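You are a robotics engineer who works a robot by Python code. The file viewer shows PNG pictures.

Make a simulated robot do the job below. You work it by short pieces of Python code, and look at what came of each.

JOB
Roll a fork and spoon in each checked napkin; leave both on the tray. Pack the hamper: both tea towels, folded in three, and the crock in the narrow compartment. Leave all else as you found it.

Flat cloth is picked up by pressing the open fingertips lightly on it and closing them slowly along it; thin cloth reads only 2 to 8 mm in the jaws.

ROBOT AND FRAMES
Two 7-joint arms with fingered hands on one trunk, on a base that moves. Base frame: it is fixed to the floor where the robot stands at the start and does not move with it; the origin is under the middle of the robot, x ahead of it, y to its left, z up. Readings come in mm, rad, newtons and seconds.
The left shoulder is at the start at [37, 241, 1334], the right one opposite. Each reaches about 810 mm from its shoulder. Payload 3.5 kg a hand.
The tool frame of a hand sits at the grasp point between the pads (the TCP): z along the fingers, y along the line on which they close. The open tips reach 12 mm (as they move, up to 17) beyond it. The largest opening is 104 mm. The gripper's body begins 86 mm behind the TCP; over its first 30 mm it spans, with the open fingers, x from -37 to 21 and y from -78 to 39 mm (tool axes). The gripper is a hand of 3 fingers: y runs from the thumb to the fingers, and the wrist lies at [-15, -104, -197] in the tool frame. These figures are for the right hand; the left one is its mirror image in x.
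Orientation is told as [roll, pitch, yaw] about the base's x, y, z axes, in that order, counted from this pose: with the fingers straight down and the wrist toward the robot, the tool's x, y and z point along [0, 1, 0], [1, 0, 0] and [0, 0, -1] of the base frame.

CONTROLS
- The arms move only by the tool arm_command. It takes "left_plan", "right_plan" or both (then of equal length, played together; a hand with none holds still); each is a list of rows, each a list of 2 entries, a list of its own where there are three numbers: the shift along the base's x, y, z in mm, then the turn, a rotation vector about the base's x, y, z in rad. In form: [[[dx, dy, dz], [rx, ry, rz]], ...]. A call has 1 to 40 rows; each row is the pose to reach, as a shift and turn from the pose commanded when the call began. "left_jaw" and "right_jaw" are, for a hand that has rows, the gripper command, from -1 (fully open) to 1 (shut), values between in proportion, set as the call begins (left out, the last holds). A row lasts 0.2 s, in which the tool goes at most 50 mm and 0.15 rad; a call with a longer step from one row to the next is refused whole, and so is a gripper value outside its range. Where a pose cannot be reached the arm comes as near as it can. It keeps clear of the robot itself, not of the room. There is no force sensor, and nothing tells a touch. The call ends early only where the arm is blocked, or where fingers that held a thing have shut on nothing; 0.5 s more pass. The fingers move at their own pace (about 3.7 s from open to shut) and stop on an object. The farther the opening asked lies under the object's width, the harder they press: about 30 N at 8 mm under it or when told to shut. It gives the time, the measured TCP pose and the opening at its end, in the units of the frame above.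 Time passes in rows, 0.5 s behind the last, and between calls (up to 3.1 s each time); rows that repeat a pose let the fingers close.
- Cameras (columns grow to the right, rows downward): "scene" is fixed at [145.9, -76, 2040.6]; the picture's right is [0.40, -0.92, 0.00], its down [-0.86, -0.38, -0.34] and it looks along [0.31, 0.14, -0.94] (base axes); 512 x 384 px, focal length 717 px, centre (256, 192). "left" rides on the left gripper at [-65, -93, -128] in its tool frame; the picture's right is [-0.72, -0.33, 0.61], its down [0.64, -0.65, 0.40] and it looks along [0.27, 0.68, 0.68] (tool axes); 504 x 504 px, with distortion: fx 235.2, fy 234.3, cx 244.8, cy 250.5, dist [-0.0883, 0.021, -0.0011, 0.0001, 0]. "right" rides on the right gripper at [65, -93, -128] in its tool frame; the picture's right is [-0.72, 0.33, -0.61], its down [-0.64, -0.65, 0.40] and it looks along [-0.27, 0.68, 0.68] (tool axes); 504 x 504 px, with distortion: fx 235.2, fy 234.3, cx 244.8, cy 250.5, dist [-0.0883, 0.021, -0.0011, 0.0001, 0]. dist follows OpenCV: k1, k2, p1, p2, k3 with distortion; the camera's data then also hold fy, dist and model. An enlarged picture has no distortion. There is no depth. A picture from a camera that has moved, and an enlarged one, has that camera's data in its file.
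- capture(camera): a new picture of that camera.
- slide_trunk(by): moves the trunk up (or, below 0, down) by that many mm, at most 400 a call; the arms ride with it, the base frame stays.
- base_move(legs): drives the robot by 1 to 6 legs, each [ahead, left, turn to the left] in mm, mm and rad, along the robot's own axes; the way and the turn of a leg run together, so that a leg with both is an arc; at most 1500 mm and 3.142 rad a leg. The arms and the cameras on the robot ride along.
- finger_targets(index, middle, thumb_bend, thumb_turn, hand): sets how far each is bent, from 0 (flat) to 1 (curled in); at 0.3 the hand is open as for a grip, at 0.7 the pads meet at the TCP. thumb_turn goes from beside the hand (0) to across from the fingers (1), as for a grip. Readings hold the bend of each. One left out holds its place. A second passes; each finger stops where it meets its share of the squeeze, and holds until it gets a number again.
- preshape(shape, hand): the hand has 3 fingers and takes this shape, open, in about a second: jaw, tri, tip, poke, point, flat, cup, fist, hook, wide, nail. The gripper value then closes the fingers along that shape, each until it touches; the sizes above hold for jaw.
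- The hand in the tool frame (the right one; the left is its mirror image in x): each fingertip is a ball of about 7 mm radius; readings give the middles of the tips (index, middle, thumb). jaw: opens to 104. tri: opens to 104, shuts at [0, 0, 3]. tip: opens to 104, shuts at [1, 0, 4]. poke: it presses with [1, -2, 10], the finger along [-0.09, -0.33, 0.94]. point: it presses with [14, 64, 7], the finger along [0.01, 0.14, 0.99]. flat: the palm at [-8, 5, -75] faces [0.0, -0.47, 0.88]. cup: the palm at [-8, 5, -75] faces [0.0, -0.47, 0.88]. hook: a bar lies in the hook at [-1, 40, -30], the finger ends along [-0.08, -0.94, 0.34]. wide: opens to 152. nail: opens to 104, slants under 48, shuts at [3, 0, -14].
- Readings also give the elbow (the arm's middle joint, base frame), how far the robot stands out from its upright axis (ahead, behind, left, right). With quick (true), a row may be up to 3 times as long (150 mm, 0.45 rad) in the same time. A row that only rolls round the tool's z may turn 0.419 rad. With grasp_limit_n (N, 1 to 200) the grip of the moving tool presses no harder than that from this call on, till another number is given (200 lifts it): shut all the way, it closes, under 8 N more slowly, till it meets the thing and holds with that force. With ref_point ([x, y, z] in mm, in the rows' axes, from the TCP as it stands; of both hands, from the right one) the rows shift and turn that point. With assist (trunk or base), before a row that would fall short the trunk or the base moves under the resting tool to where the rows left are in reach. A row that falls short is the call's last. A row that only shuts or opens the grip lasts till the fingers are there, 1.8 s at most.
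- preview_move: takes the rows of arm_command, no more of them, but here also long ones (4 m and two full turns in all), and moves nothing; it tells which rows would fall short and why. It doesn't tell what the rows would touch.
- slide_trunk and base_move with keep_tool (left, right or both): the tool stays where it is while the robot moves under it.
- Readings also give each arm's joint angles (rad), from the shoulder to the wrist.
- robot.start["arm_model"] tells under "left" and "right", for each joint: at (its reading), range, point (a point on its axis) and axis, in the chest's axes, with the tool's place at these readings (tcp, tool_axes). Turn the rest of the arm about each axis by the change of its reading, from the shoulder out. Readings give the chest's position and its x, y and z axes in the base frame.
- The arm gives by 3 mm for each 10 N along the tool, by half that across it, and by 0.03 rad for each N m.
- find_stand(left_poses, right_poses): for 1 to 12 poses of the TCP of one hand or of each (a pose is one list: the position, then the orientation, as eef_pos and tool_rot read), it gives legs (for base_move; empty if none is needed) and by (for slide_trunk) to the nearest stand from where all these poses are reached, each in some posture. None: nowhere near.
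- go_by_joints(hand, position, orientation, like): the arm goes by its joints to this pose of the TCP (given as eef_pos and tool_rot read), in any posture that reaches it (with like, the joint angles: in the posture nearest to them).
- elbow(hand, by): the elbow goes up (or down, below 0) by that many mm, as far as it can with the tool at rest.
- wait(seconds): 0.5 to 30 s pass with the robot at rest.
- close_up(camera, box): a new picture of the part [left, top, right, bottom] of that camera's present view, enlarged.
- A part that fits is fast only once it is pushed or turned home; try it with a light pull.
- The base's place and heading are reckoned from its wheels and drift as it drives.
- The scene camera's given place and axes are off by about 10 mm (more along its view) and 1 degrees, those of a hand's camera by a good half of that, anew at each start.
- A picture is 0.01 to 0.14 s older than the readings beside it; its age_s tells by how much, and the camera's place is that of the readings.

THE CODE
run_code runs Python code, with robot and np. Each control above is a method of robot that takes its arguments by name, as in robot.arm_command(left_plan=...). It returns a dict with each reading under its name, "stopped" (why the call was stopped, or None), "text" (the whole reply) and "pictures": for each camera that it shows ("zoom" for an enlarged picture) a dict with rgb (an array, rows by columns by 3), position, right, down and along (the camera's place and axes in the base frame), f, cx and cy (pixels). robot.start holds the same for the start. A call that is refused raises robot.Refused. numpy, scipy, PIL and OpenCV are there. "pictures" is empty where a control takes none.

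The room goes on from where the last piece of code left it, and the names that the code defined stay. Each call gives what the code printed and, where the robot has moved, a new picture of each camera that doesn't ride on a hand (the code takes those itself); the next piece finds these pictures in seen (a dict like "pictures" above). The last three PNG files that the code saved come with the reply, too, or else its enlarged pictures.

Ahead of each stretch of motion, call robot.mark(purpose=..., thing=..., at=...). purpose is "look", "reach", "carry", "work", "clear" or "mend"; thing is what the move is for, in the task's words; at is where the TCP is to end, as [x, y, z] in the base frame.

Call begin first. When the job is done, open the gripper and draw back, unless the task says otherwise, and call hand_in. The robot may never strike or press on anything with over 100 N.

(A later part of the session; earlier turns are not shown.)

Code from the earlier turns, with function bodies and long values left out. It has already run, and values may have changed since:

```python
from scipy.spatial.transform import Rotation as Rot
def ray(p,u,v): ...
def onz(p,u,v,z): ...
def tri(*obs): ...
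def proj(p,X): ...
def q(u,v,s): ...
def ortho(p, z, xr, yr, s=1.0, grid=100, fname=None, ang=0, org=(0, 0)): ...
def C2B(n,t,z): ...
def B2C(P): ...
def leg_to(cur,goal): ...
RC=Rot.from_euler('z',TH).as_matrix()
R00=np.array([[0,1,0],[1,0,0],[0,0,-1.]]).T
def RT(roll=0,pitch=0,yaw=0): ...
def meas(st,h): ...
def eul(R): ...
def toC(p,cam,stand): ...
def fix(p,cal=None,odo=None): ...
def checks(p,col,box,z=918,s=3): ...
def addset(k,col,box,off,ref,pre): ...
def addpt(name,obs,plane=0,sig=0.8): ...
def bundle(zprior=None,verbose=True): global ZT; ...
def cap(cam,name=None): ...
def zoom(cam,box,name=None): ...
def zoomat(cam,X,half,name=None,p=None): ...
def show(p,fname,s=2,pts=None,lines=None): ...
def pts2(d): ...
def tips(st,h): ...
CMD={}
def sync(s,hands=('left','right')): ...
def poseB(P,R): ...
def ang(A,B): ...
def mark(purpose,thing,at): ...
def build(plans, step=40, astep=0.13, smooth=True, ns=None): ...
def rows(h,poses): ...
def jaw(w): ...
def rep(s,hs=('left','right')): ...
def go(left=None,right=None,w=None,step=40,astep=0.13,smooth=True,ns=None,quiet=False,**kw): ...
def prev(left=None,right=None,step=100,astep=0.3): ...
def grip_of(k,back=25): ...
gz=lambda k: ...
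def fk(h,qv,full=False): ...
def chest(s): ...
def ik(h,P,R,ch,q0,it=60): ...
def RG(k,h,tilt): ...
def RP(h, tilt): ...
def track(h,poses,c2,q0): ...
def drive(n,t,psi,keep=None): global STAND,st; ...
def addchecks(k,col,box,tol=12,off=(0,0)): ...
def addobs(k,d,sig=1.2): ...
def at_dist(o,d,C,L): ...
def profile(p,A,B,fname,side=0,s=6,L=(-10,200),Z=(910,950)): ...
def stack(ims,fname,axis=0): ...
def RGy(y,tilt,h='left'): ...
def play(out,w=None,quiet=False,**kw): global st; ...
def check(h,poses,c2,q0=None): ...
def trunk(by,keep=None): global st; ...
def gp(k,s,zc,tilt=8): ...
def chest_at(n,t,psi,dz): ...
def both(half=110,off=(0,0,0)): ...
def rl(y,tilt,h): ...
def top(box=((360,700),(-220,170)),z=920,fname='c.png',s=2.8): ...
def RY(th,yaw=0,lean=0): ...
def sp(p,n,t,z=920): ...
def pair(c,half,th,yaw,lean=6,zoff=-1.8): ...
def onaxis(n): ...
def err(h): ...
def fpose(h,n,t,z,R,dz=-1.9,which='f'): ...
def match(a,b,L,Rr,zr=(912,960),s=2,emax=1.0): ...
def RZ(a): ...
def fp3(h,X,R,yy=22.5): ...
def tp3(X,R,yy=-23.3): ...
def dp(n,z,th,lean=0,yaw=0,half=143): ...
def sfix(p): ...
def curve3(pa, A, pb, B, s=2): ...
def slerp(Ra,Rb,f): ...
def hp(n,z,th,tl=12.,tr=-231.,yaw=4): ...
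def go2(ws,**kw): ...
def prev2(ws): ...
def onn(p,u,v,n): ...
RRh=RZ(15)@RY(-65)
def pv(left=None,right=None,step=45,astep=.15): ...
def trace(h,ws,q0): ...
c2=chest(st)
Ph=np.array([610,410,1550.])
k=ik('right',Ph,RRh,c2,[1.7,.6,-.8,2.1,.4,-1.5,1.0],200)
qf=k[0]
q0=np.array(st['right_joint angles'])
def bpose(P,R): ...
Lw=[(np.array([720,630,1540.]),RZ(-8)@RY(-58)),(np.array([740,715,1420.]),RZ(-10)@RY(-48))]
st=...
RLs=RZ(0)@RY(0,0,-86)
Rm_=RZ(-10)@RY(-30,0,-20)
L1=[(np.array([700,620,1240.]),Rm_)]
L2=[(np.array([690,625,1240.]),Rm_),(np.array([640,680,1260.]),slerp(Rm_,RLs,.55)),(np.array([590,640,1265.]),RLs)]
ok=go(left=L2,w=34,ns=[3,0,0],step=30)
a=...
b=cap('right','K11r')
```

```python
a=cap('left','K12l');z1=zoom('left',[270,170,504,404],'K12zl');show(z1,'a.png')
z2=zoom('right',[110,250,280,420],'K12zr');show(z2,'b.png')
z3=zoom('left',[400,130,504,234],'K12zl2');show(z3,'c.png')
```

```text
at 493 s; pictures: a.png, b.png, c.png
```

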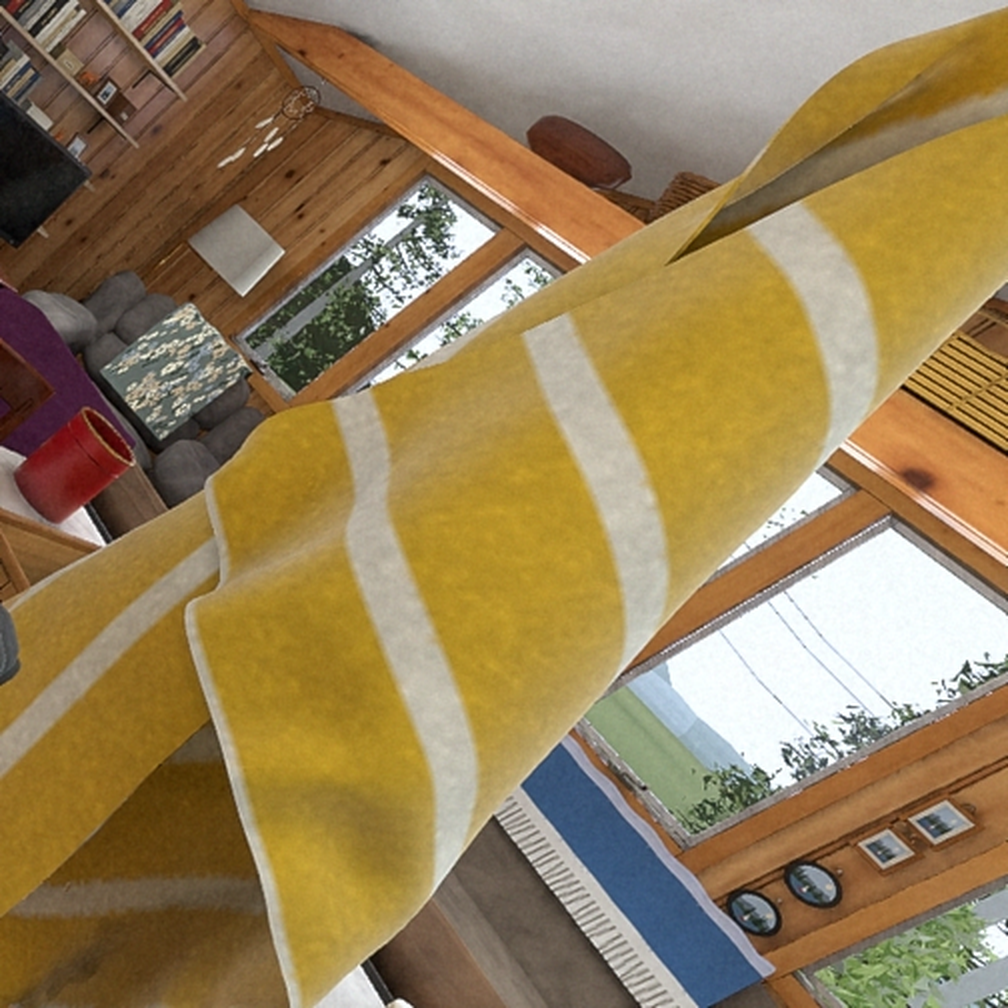

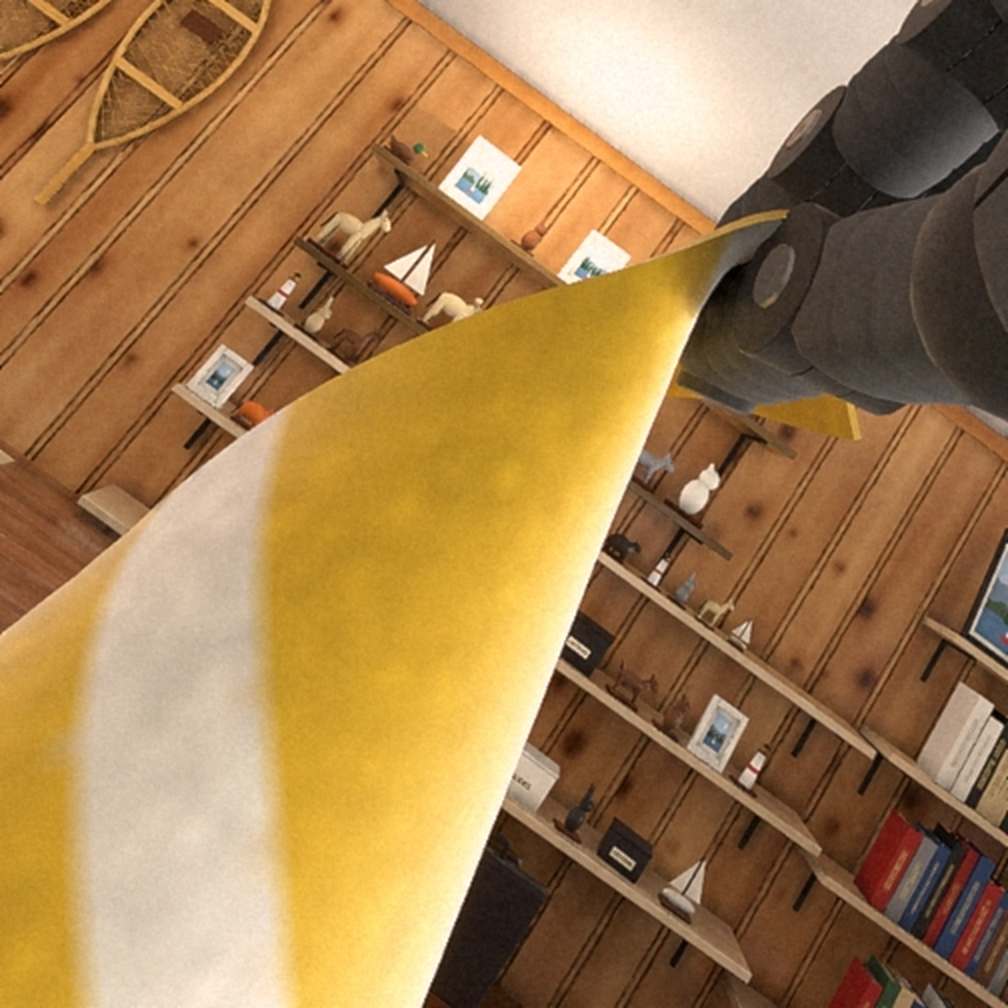

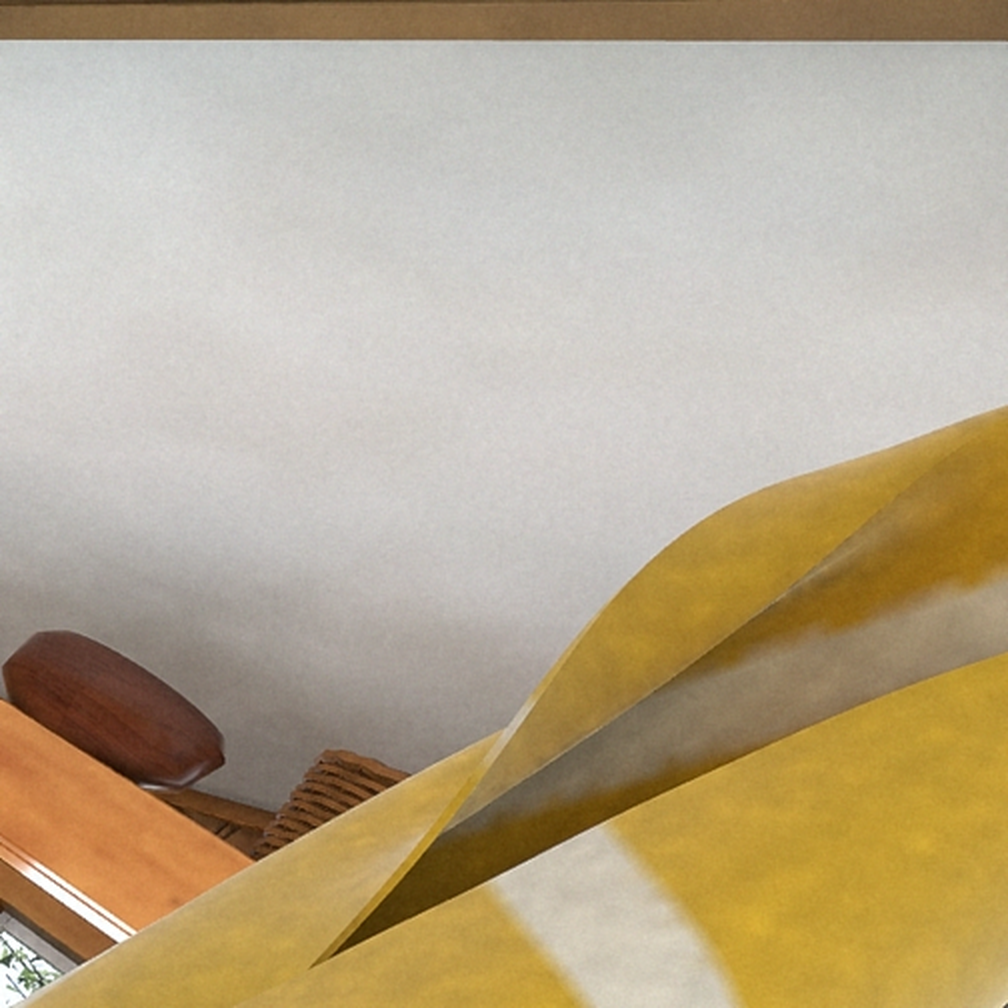

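```python
Rw=[(np.array([575,470,1550.]),RZ(55)@RY(-65)),(np.array([545,532,1550.]),RZ(95)@RY(-65))]
Lw=[(np.array([560,700,1275.]),RLs),(np.array([535,725,1280.]),RLs)]
t_=pv(left=Lw,right=Rw);print(t_,trace('right',Rw,st['right_joint angles'])[-1])
if 'every row' in t_[0]:
    mark('carry','yellow tea towel to the hamper',[545,-131,1550])
    ok=go(left=Lw,right=Rw,step=25,astep=.11)
    drive(118,-120,0)
    s=cap('scene','L0s');a=cap('left','L0l');show(s,'b.png');show(a,'a.png')
```

```text
('every row is in reach', 10) ([1.7, 0.4, -0.6, 1.3, 2.3, -1.0, -0.6], 0)
left [ 534.7  723.4 1279.9] [-85.9  -0.1   0.1] err [-0.3 -1.6 -0.1] w 32.7 tips [[-6.1, 23.7, 3.9], [10.4, 24.0, 4.4], [-0.4, -25.0, 3.0]]
right [ 543.7  532.4 1550.4] [  0.1 -65.3  95.2] err [-1.3  0.4  0.4] w 0.0 tips [[2.3, 3.8, 4.2], [-10.5, 0.3, 4.5], [-0.2, -7.9, 5.1]]
base [ 119.5 -154.     0. ] -0.2 None
left [ 546.7   35.6 1280.4] [-85.9   0.   -0.3] err [0. 0. 0.] w 32.7 tips [[-6.1, 23.7, 3.9], [10.4, 24.0, 4.4], [-0.4, -25.0, 3.0]]
right [ 554.4 -155.6 1550.2] [  0.3 -65.2  94.4] err [0. 0. 0.] w 0.0 tips [[2.3, 3.8, 4.2], [-10.5, 0.3, 4.5], [-0.2, -7.9, 5.1]]
at 501 s; pictures: scene, b.png, a.png
```

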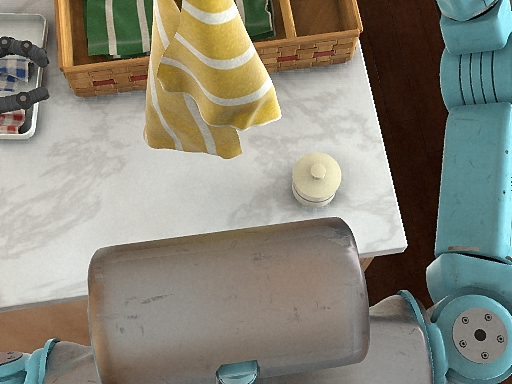

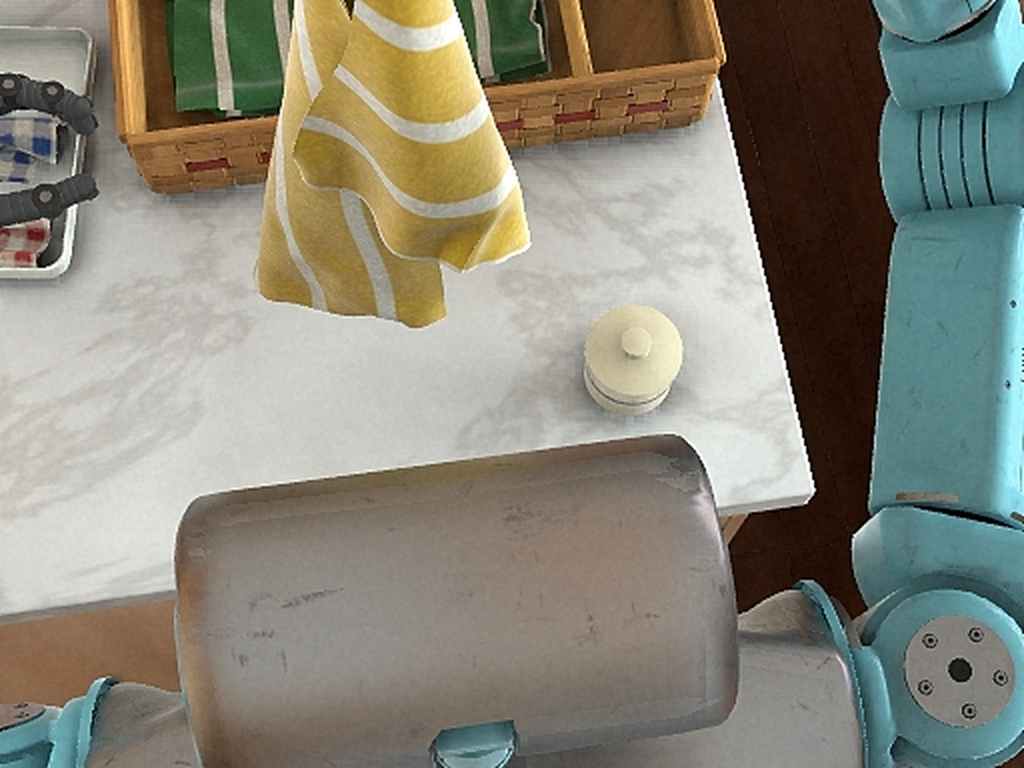

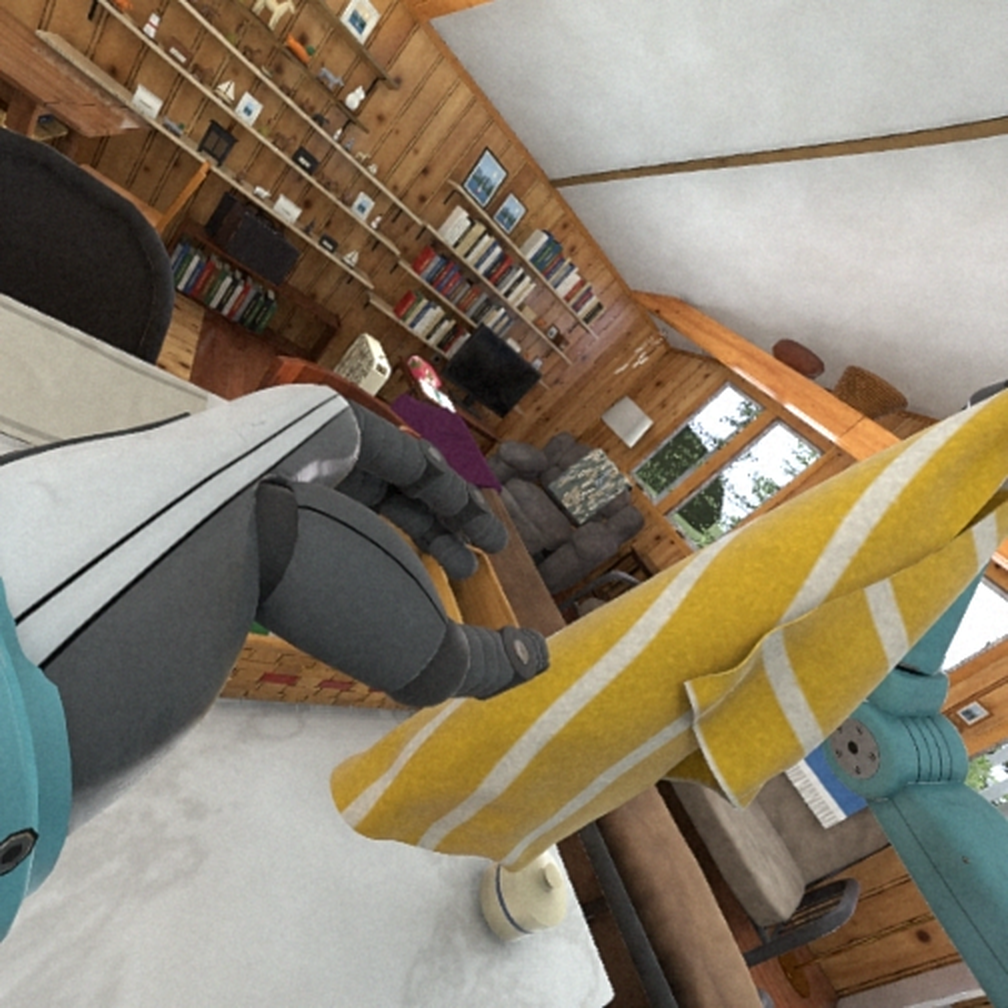

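```python
T=tips(st,'left');zt=zoom('scene',[0,25,120,115],'L1t');show(zt,'c.png',pts=T)
zs=zoom('scene',[110,10,270,130],'L1s');show(zs,'a.png')
zl=zoom('left',[310,280,430,400],'L1l');show(zl,'b.png');print(((proj(zt,T)+.5)*2-.5).round(0))
```

```text
[[405. 254.]
 [430. 312.]
 [423. 578.]]
at 505 s; pictures: c.png, a.png, b.png
```

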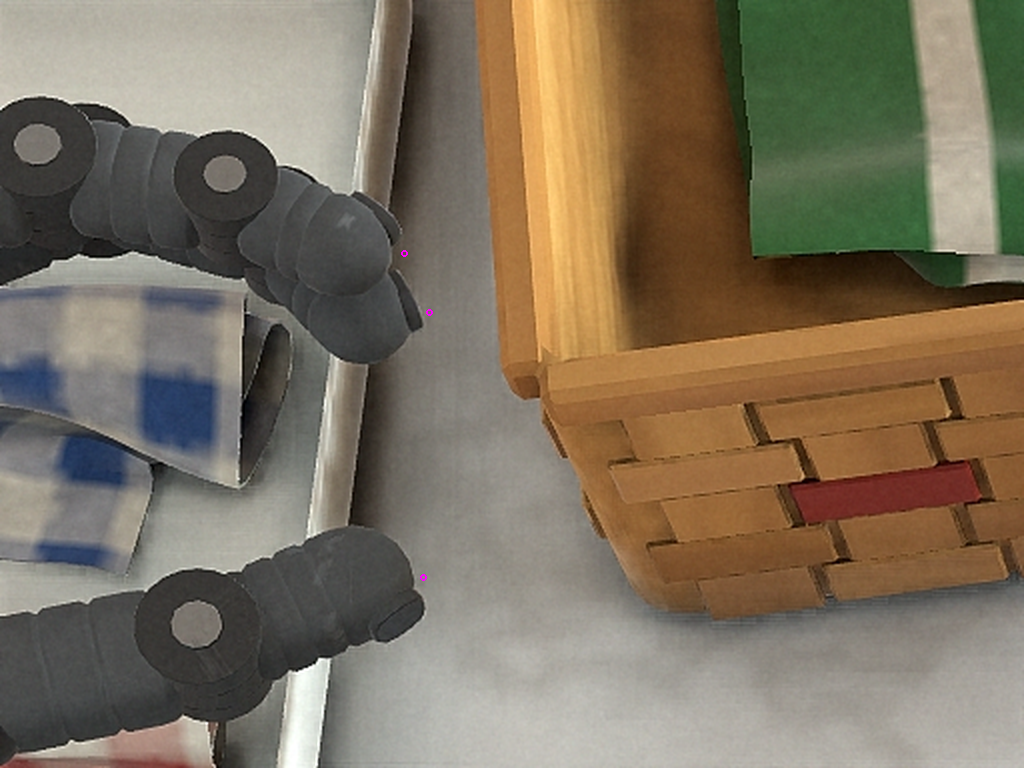

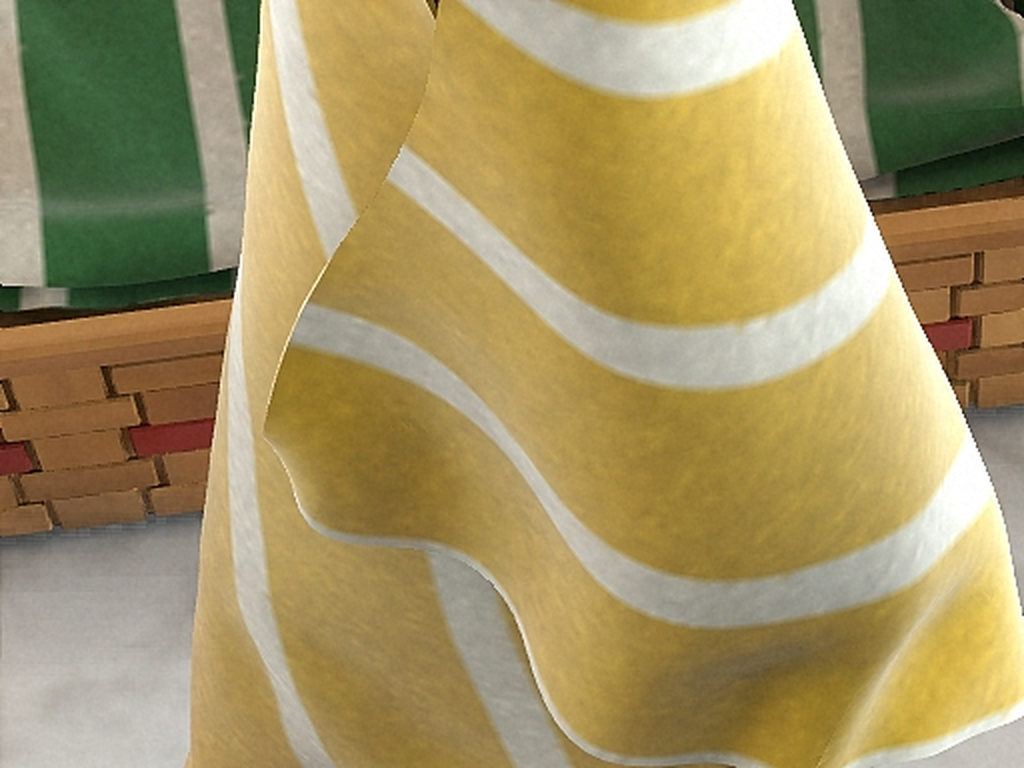

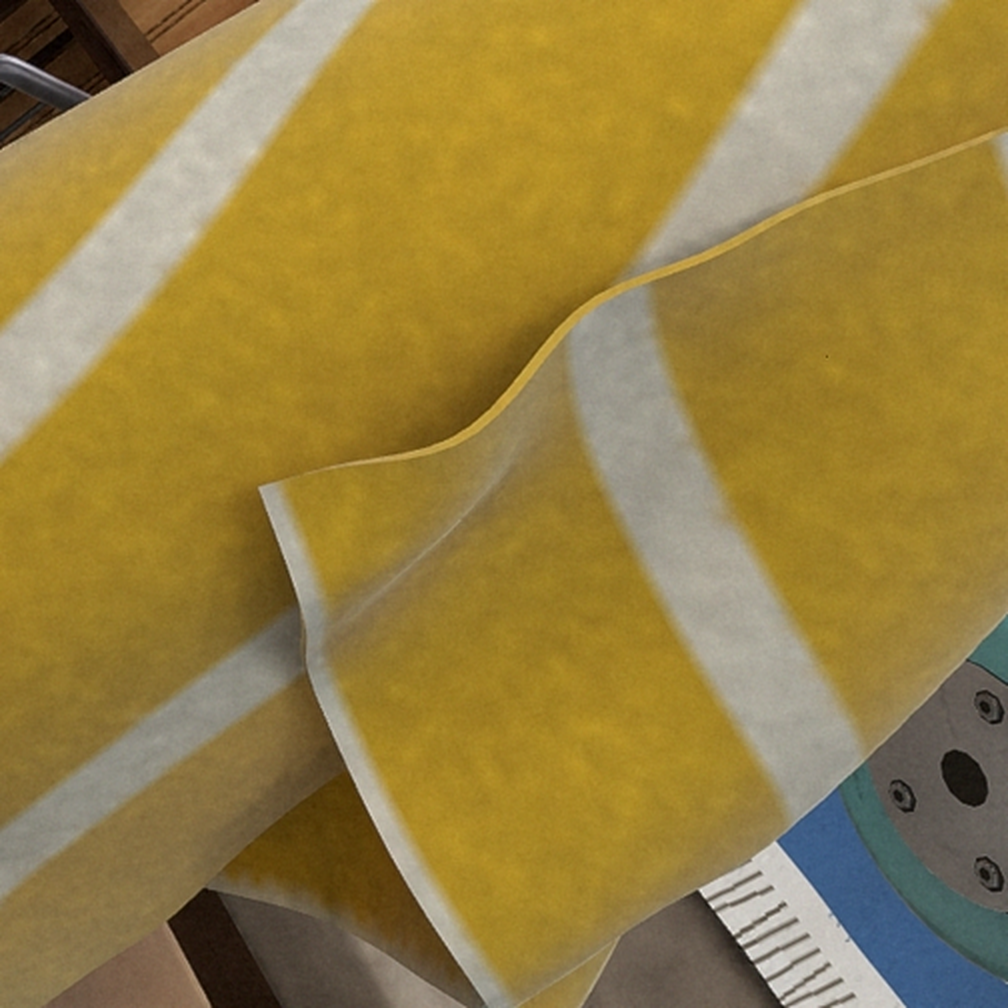

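```python
OFF=np.array([2.0,9.3,0]);zs2=sfix(zs)
tip,e=tri((zs2,*q(264,433,2)),(zl,*q(260,487,2)));print(tip,e)
print('short');curve3(zs2,[(275,385),(292,343),(308,302),(345,235),(388,180),(402,148)],zl,[(260,487),(350,465),(450,442),(510,395),(572,320),(645,277),(800,208),(995,135)])
print('hem');curve3(zs2,[(285,465),(300,510),(330,537),(400,545),(460,553),(505,595),(535,670),(570,735)],zl,[(260,487),(290,570),(303,630),(308,680),(345,765),(410,880),(490,1005)])
print('stripe5');curve3(zs2,[(300,322),(360,338),(420,368),(470,410),(520,470),(570,535)],zl,[(608,298),(618,380),(650,480),(710,590),(770,690),(825,785)])
print('inner stripe A');curve3(zs2,[(290,30),(310,130),(338,225)],zl,[(880,0),(780,140),(690,250)])
print('inner stripe B');curve3(zs2,[(460,565),(490,660),(530,750)],zl,[(300,635),(200,705),(100,785),(0,865)])
```

```text
[ 519.129  -98.872 1283.222] [1.3, 1.3]
short
(275, 385) [([512.0, -104.0, 1315.0], np.float64(0.0), [506.0, 398.0])]
(292, 343) [([515.0, -108.0, 1324.0], np.float64(0.0), [551.0, 346.0])]
(308, 302) [([517.0, -113.0, 1334.0], np.float64(0.0), [615.0, 295.0])]
(345, 235) [([516.0, -121.0, 1356.0], np.float64(0.0), [784.0, 215.0])]
(388, 180) [([514.0, -131.0, 1374.0], np.float64(0.0), [934.0, 158.0])]
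(402, 148) [([514.0, -134.0, 1382.0], np.float64(0.9), [995.0, 135.0])]
hem
(285, 465) [([515.0, -102.0, 1281.0], np.float64(0.0), [271.0, 518.0])]
(300, 510) [([507.0, -103.0, 1277.0], np.float64(0.0), [294.0, 587.0])]
(330, 537) [([502.0, -108.0, 1274.0], np.float64(0.1), [303.0, 633.0])]
(400, 545) [([502.0, -121.0, 1268.0], np.float64(0.0), [306.0, 661.0])]
(460, 553) [([501.0, -132.0, 1263.0], np.float64(0.1), [309.0, 683.0])]
(505, 595) [([493.0, -139.0, 1259.0], np.float64(0.0), [340.0, 753.0])]
(535, 670) [([477.0, -143.0, 1257.0], np.float64(0.1), [406.0, 872.0])]
(570, 735) [([464.0, -148.0, 1255.0], np.float64(0.0), [473.0, 979.0])]
stripe5
(300, 322) [([514.0, -111.0, 1332.0], np.float64(0.0), [610.0, 318.0])]
(360, 338) [([512.0, -121.0, 1328.0], np.float64(0.0), [616.0, 360.0])]
(420, 368) [([507.0, -130.0, 1323.0], np.float64(0.1), [630.0, 418.0])]
(470, 410) [([500.0, -138.0, 1318.0], np.float64(0.1), [656.0, 491.0])]
(520, 470) [([488.0, -145.0, 1315.0], np.float64(0.1), [708.0, 586.0])]
(570, 535) [([476.0, -153.0, 1311.0], np.float64(0.1), [768.0, 687.0])]
inner stripe A
(290, 30) []
(310, 130) [([526.0, -119.0, 1373.0], np.float64(0.1), [832.0, 68.0])]
(338, 225) [([520.0, -120.0, 1352.0], np.float64(0.1), [730.0, 201.0])]
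inner stripe B
(460, 565) [([506.0, -131.0, 1249.0], np.float64(0.1), [210.0, 698.0])]
(490, 660) [([503.0, -134.0, 1212.0], np.float64(0.1), [41.0, 832.0])]
(530, 750) []
at 505 s; pictures: none, as the robot has not moved
```

```python
print('inner stripe C');curve3(zs2,[(234,340),(238,420),(246,500),(252,590),(275,680),(305,750)],zl,[(340,0),(240,110),(120,260),(0,400)])
s=sfix(cap('scene','L2s'));a=cap('left','L2l');zs3=sfix(zoom('scene',[100,0,340,180],'L2zs'));show(zs3,'a.png');zl3=zoom('left',[150,200,450,500],'L2zl');show(zl3,'b.png')
```

```text
inner stripe C
(234, 340) [([549.0, -94.0, 1270.0], np.float64(0.0), [54.0, 337.0])]
(238, 420) []
(246, 500) []
(252, 590) []
(275, 680) []
(305, 750) []
at 505 s; pictures: a.png, b.png
```

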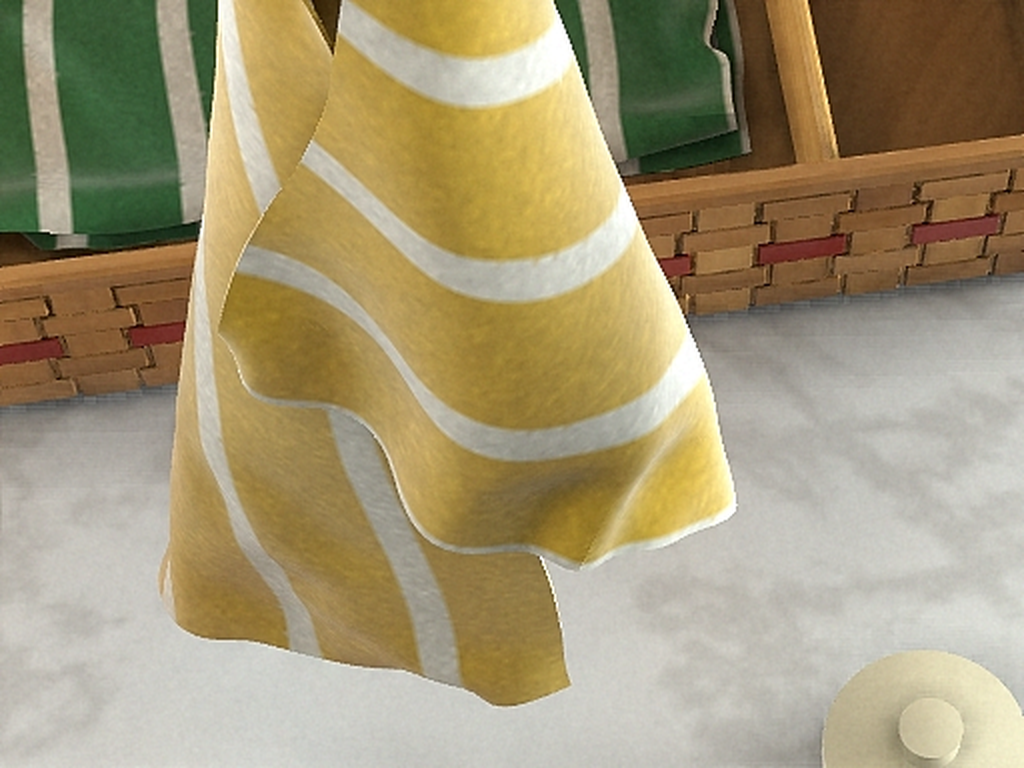

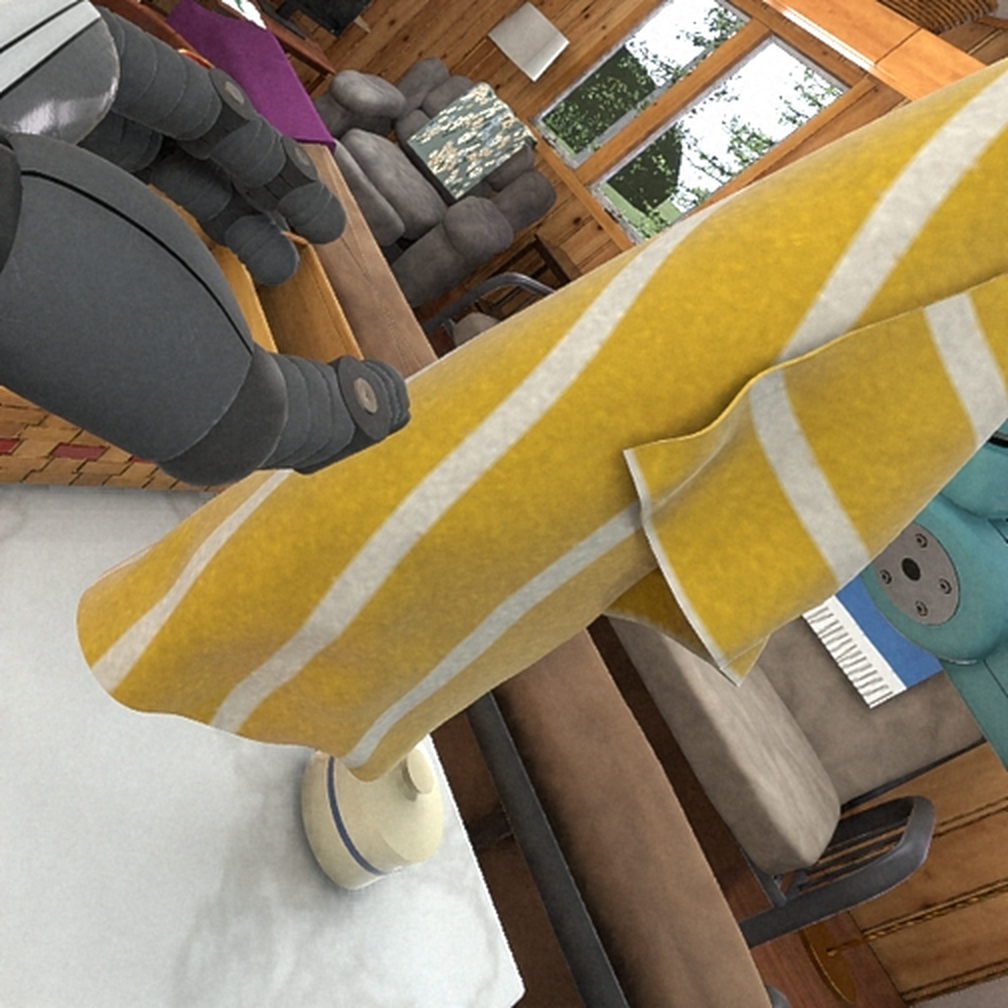

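```python
SH=np.array([48.,0,0]);Rl=RZ(2)@RY(0,0,-86);r0=CMD['right']
def ftcp(F,R,yy=20.5): return np.array(F,float)-R@[2.5,yy,4]
F0=np.array([548,-58,1301.])+SH
Lw=[(ftcp(F0+[0,45,-5],Rl),Rl),(ftcp(F0,Rl),Rl)];Rw=[(r0[0]+SH*.6,r0[1]),(r0[0]+SH,r0[1])]
print(pv(left=Lw+[(ftcp(np.array([500,-120,1301])+SH,Rl),Rl)],right=Rw+[Rw[-1]]))
mark('reach','yellow tea towel, second corner',ftcp(np.array([512,-112,1301])+SH,Rl))
ok=go(left=Lw,right=Rw,w={'left':26},ns=[4,4])
```

```text
('every row is in reach', 6)
left [ 575.1  -54.8 1303.7] [-85.8   0.    1.7] err [-0.2  0.1 -0.1] w 27.3 tips [[-5.6, 19.9, 4.1], [11.1, 19.8, 4.1], [0.4, -20.8, 2.5]]
right [ 602.1 -155.3 1550.6] [  0.3 -65.2  94.4] err [-0.3  0.4  0.4] w 0.0 tips [[2.3, 3.8, 4.2], [-10.5, 0.3, 4.5], [-0.2, -7.9, 5.1]]
at 507 s; pictures: scene
```

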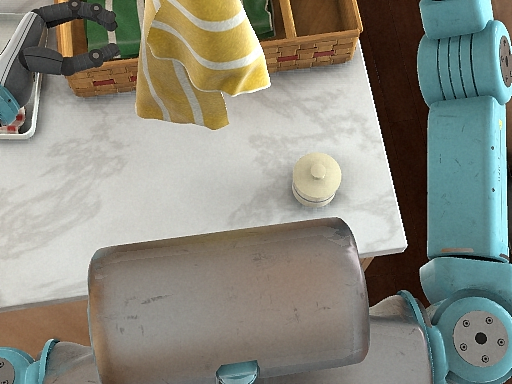

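```python
for i in range(3): s=cap('scene')
T=tips(st,'left');print(T.round(1))
zs=sfix(zoom('scene',[70,0,210,105],'L3s'));show(zs,'a.png',pts=list(T)+[tip+SH])
zl=zoomat('left',tip+SH+[5,0,15],65,'L3l');show(zl,'b.png',pts=list(T)+[tip+SH])
```

```text
[[ 595.2  -58.7 1309. ]
 [ 595.   -57.5 1292.3]
 [ 554.4  -57.9 1303.1]]
at 509 s; pictures: a.png, b.png
```

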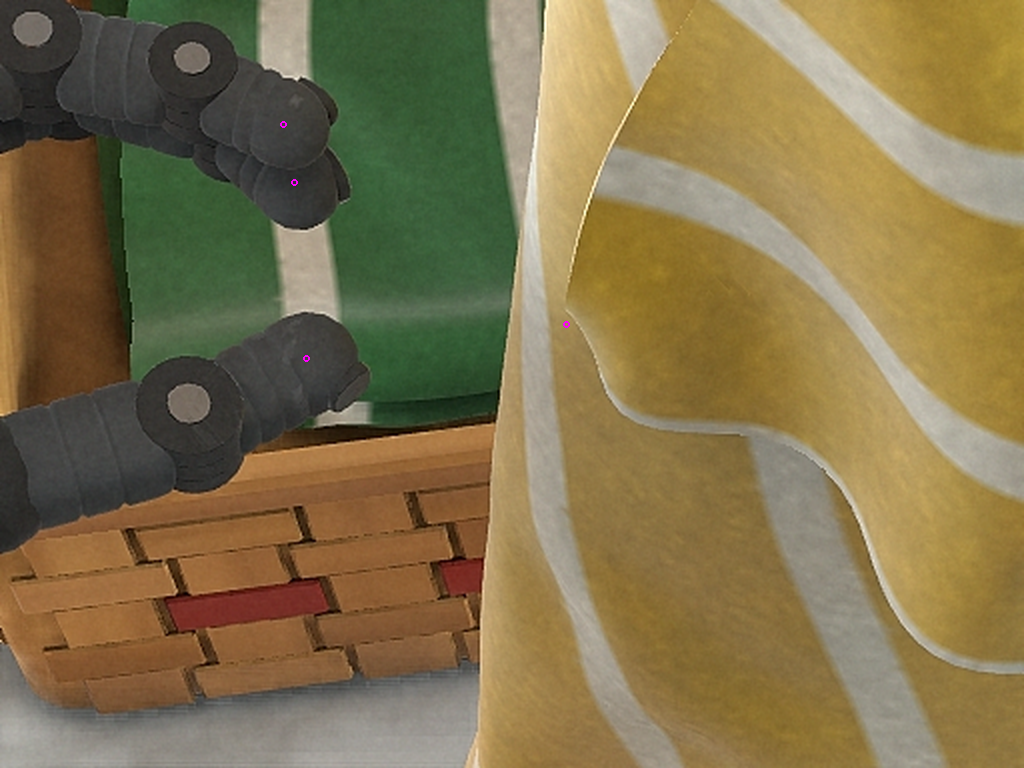

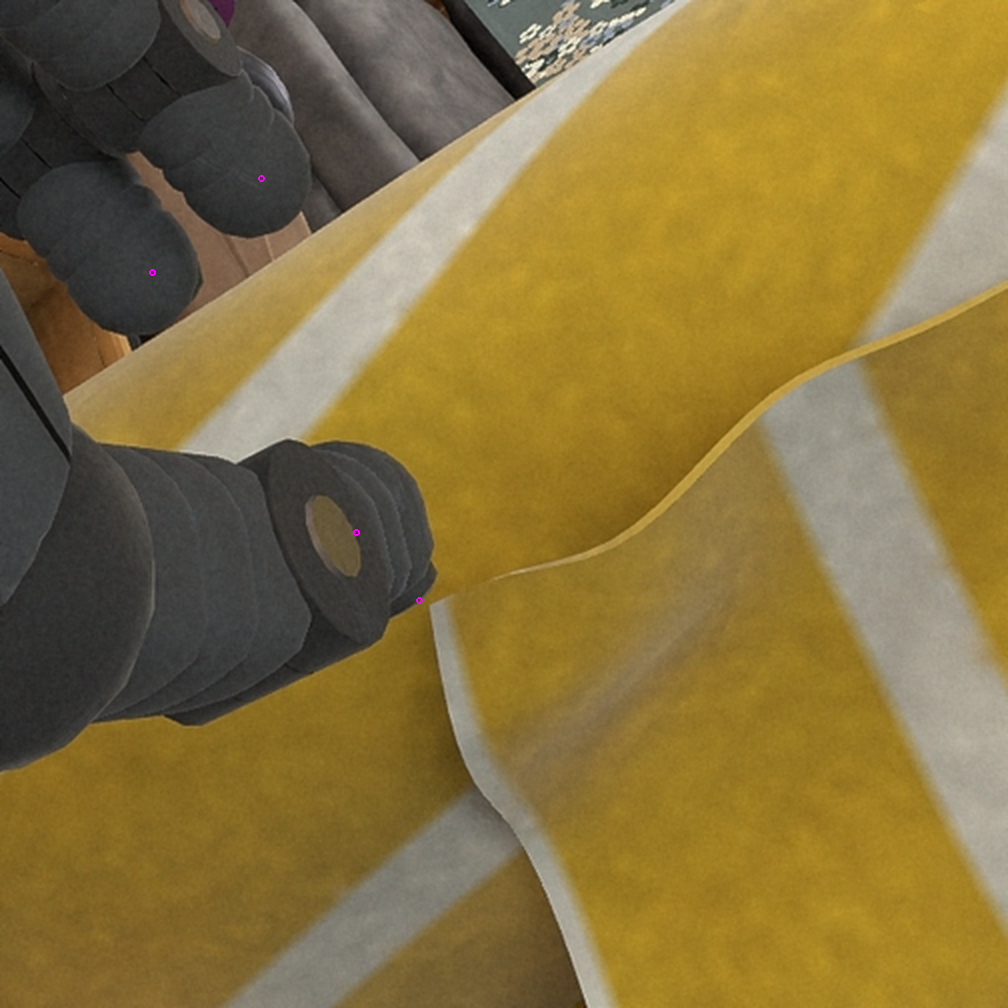

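```python
tip2,e=tri((zs,*q(567,311,2)),(zl,*q(431,603,2)));print(tip2,e)
print('short');curve3(zs,[(572,270),(582,230),(595,195),(612,147),(640,90)],zl,[(431,603),(520,572),(600,548),(660,508),(720,450),(765,405),(858,352),(1005,290)])
print('hem');curve3(zs,[(590,345),(608,390),(640,420),(700,428),(760,432),(820,462)],zl,[(431,603),(440,680),(465,765),(510,835),(550,910),(587,1005)])
print('C');curve3(zs,[(530,200),(535,300),(540,400),(550,500)],zl,[(620,50),(480,180),(370,300),(250,440)])
print('B');curve3(zs,[(785,450),(810,530),(845,620)],zl,[(500,825),(400,905),(290,1000)])
print('A');curve3(zs,[(630,5),(645,50)],zl,[(1005,190),(940,300)])
```

```text
[ 567.381  -99.544 1284.617] [1.2, 1.2]
short
(572, 270) [([560.0, -103.0, 1310.0], np.float64(0.0), [635.0, 525.0])]
(582, 230) [([562.0, -105.0, 1318.0], np.float64(0.0), [699.0, 470.0])]
(595, 195) [([564.0, -109.0, 1324.0], np.float64(0.0), [742.0, 428.0])]
(612, 147) [([566.0, -113.0, 1335.0], np.float64(0.0), [829.0, 368.0])]
(640, 90) [([564.0, -119.0, 1351.0], np.float64(0.0), [975.0, 303.0])]
hem
(590, 345) [([564.0, -102.0, 1281.0], np.float64(0.1), [435.0, 638.0])]
(608, 390) [([557.0, -104.0, 1278.0], np.float64(0.0), [449.0, 712.0])]
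(640, 420) [([552.0, -109.0, 1274.0], np.float64(0.0), [467.0, 767.0])]
(700, 428) [([552.0, -118.0, 1270.0], np.float64(0.1), [485.0, 796.0])]
(760, 432) [([553.0, -128.0, 1265.0], np.float64(0.1), [499.0, 818.0])]
(820, 462) [([548.0, -137.0, 1260.0], np.float64(0.0), [533.0, 879.0])]
C
(530, 200) [([597.0, -95.0, 1276.0], np.float64(0.1), [267.0, 421.0])]
(535, 300) []
(540, 400) []
(550, 500) []
B
(785, 450) [([554.0, -132.0, 1257.0], np.float64(0.0), [469.0, 850.0])]
(810, 530) [([553.0, -133.0, 1230.0], np.float64(0.0), [336.0, 961.0])]
(845, 620) []
A
(630, 5) [([573.0, -120.0, 1361.0], np.float64(0.0), [1005.0, 190.0])]
(645, 50) [([570.0, -121.0, 1353.0], np.float64(0.1), [967.0, 254.0])]
at 509 s; pictures: none, as the robot has not moved
```

```python
Lw=[(ftcp([583,-93,1301],Rl,19.9),Rl),(ftcp([571,-105,1301],Rl,19.9),Rl),(ftcp([563,-111,1301],Rl,19.9),Rl)]
ok=go(left=Lw,step=[14,8,5])
T=tips(st,'left');print(T.round(1))
zs=sfix(zoom('scene',[90,0,230,105],'L4s'));show(zs,'a.png',pts=list(T))
zl=zoomat('left',CMD['left'][0]+[10,0,0],65,'L4l');show(zl,'b.png',pts=list(T))
```

```text
left [ 543.  -107.4 1303.6] [-85.9  -0.1   1.7] err [ 0.   0.5 -0.2] w 27.3 tips [[-5.6, 19.9, 4.1], [11.1, 19.8, 4.1], [0.4, -20.8, 2.5]]
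[[ 563.  -111.3 1308.9]
 [ 562.9 -110.1 1292.3]
 [ 522.3 -110.5 1303. ]]
at 513 s; pictures: scene, a.png, b.png
```

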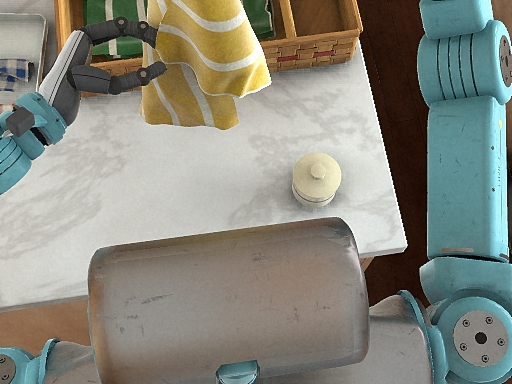

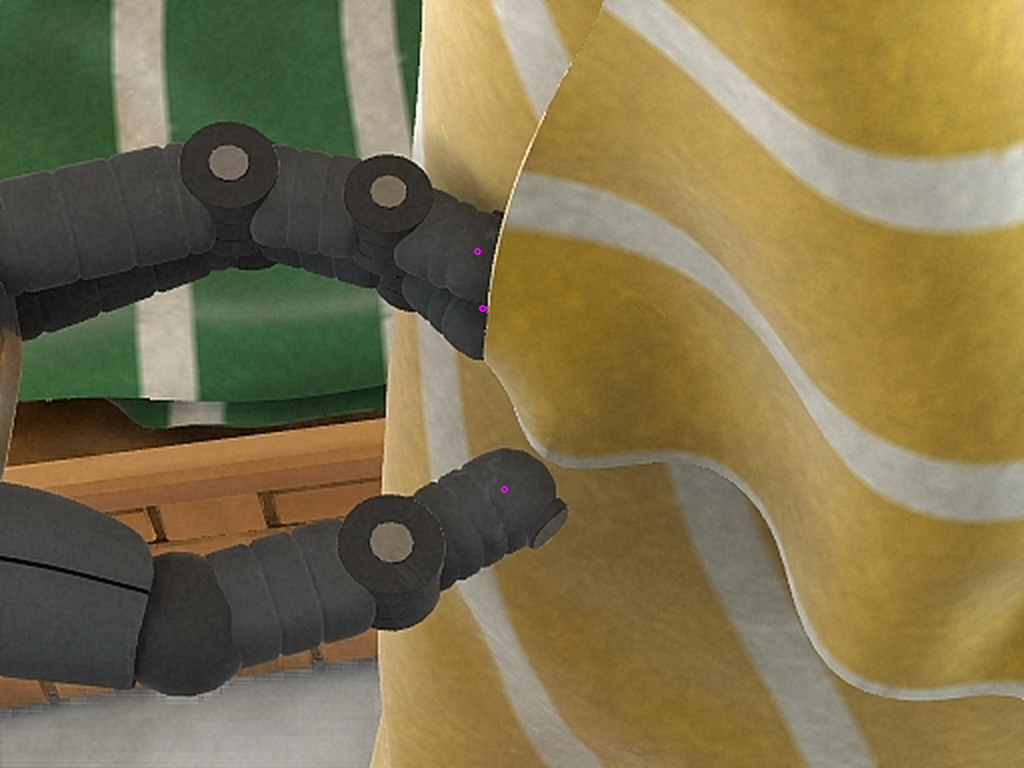

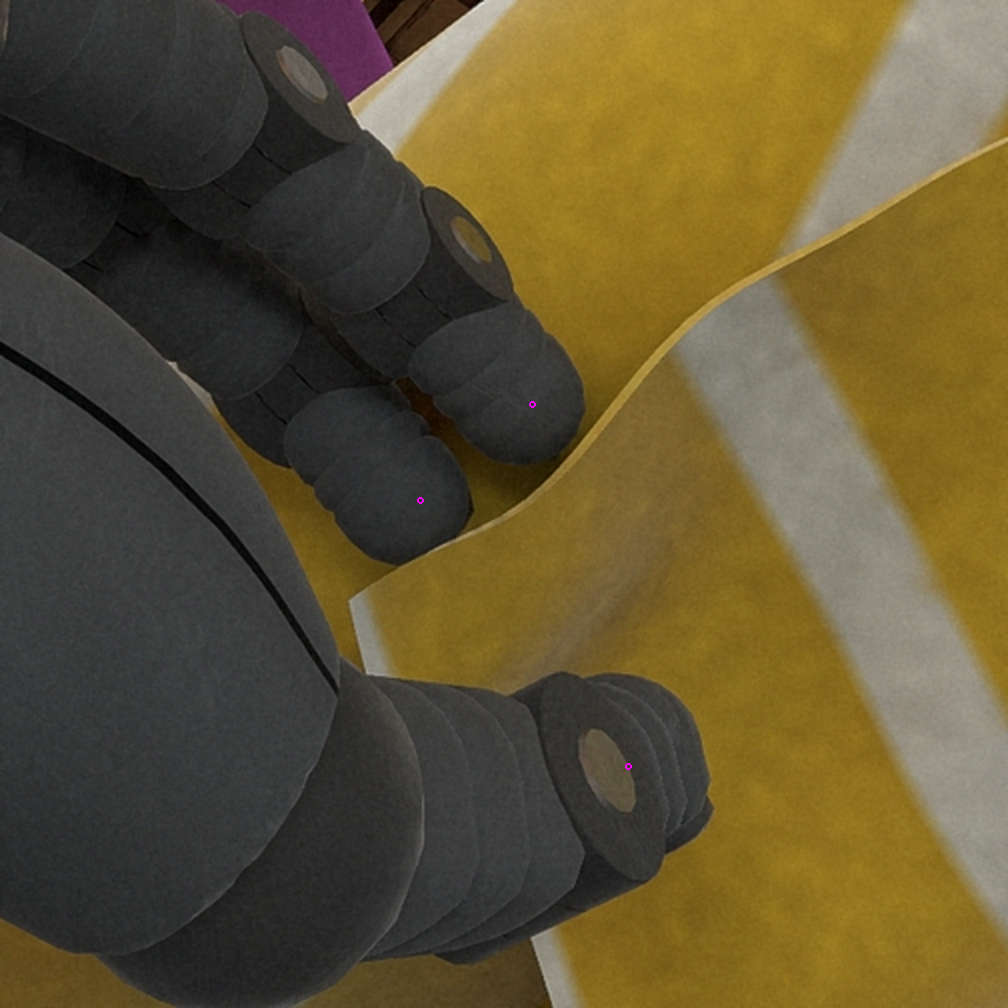

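```python
tip3,e=tri((zs,*q(484,358,2)),(zl,*q(350,602,2)));print(tip3,e)
print('short');curve3(zs,[(487,320),(492,285),(497,255),(503,228),(520,175),(545,110),(572,62)],zl,[(350,602),(430,552),(520,505),(580,447),(640,380),(672,345),(720,300),(775,268),(1005,143)])
print('stripe5');curve3(zs,[(510,200),(570,208),(640,228),(710,275),(760,330)],zl,[(720,305),(770,400),(830,500),(900,620),(980,740)])
print('A');curve3(zs,[(520,10),(540,50),(552,85)],zl,[(990,20),(900,140),(830,225)])
```

```text
[ 559.629 -108.997 1280.223] [1.2, 1.2]
short
(487, 320) [([554.0, -111.0, 1303.0], np.float64(0.0), [520.0, 505.0])]
(492, 285) [([556.0, -113.0, 1310.0], np.float64(0.0), [574.0, 453.0])]
(497, 255) [([558.0, -115.0, 1315.0], np.float64(0.0), [613.0, 410.0])]
(503, 228) [([560.0, -116.0, 1320.0], np.float64(0.0), [644.0, 375.0])]
(520, 175) [([564.0, -120.0, 1328.0], np.float64(0.0), [708.0, 311.0])]
(545, 110) [([564.0, -126.0, 1344.0], np.float64(0.1), [854.0, 225.0])]
(572, 62) [([565.0, -132.0, 1356.0], np.float64(0.0), [957.0, 169.0])]
stripe5
(510, 200) [([558.0, -118.0, 1330.0], np.float64(0.0), [732.0, 328.0])]
(570, 208) [([558.0, -127.0, 1326.0], np.float64(0.1), [760.0, 380.0])]
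(640, 228) [([555.0, -138.0, 1322.0], np.float64(0.1), [801.0, 452.0])]
(710, 275) [([547.0, -148.0, 1319.0], np.float64(0.0), [861.0, 554.0])]
(760, 330) [([537.0, -155.0, 1317.0], np.float64(0.1), [919.0, 649.0])]
A
(520, 10) [([570.0, -125.0, 1363.0], np.float64(0.0), [959.0, 61.0])]
(540, 50) [([569.0, -127.0, 1353.0], np.float64(0.0), [900.0, 140.0])]
(552, 85) [([568.0, -128.0, 1345.0], np.float64(0.0), [849.0, 202.0])]
at 513 s; pictures: none, as the robot has not moved
```

```python
Lw=[(ftcp([556,-114,1300],Rl,19.9),Rl),(ftcp([551,-124,1299],Rl,19.9),Rl)]
print(pv(left=Lw))
ok=go(left=Lw,step=[4,5])
T=tips(st,'left');print(T.round(1))
zs=sfix(zoom('scene',[90,0,230,105],'L5s'));show(zs,'a.png',pts=list(T))
zl=zoomat('left',CMD['left'][0]+[10,0,0],65,'L5l');show(zl,'b.png',pts=list(T))
```

```text
('every row is in reach', 2)
left [ 530.7 -120.9 1301.3] [-85.9  -0.1   1.7] err [-0.3 -0.  -0.5] w 27.3 tips [[-5.6, 19.9, 4.1], [11.1, 19.8, 4.1], [0.4, -20.8, 2.5]]
[[ 550.7 -124.8 1306.6]
 [ 550.6 -123.6 1290. ]
 [ 509.9 -124.  1300.7]]
at 514 s; pictures: scene, a.png, b.png
```

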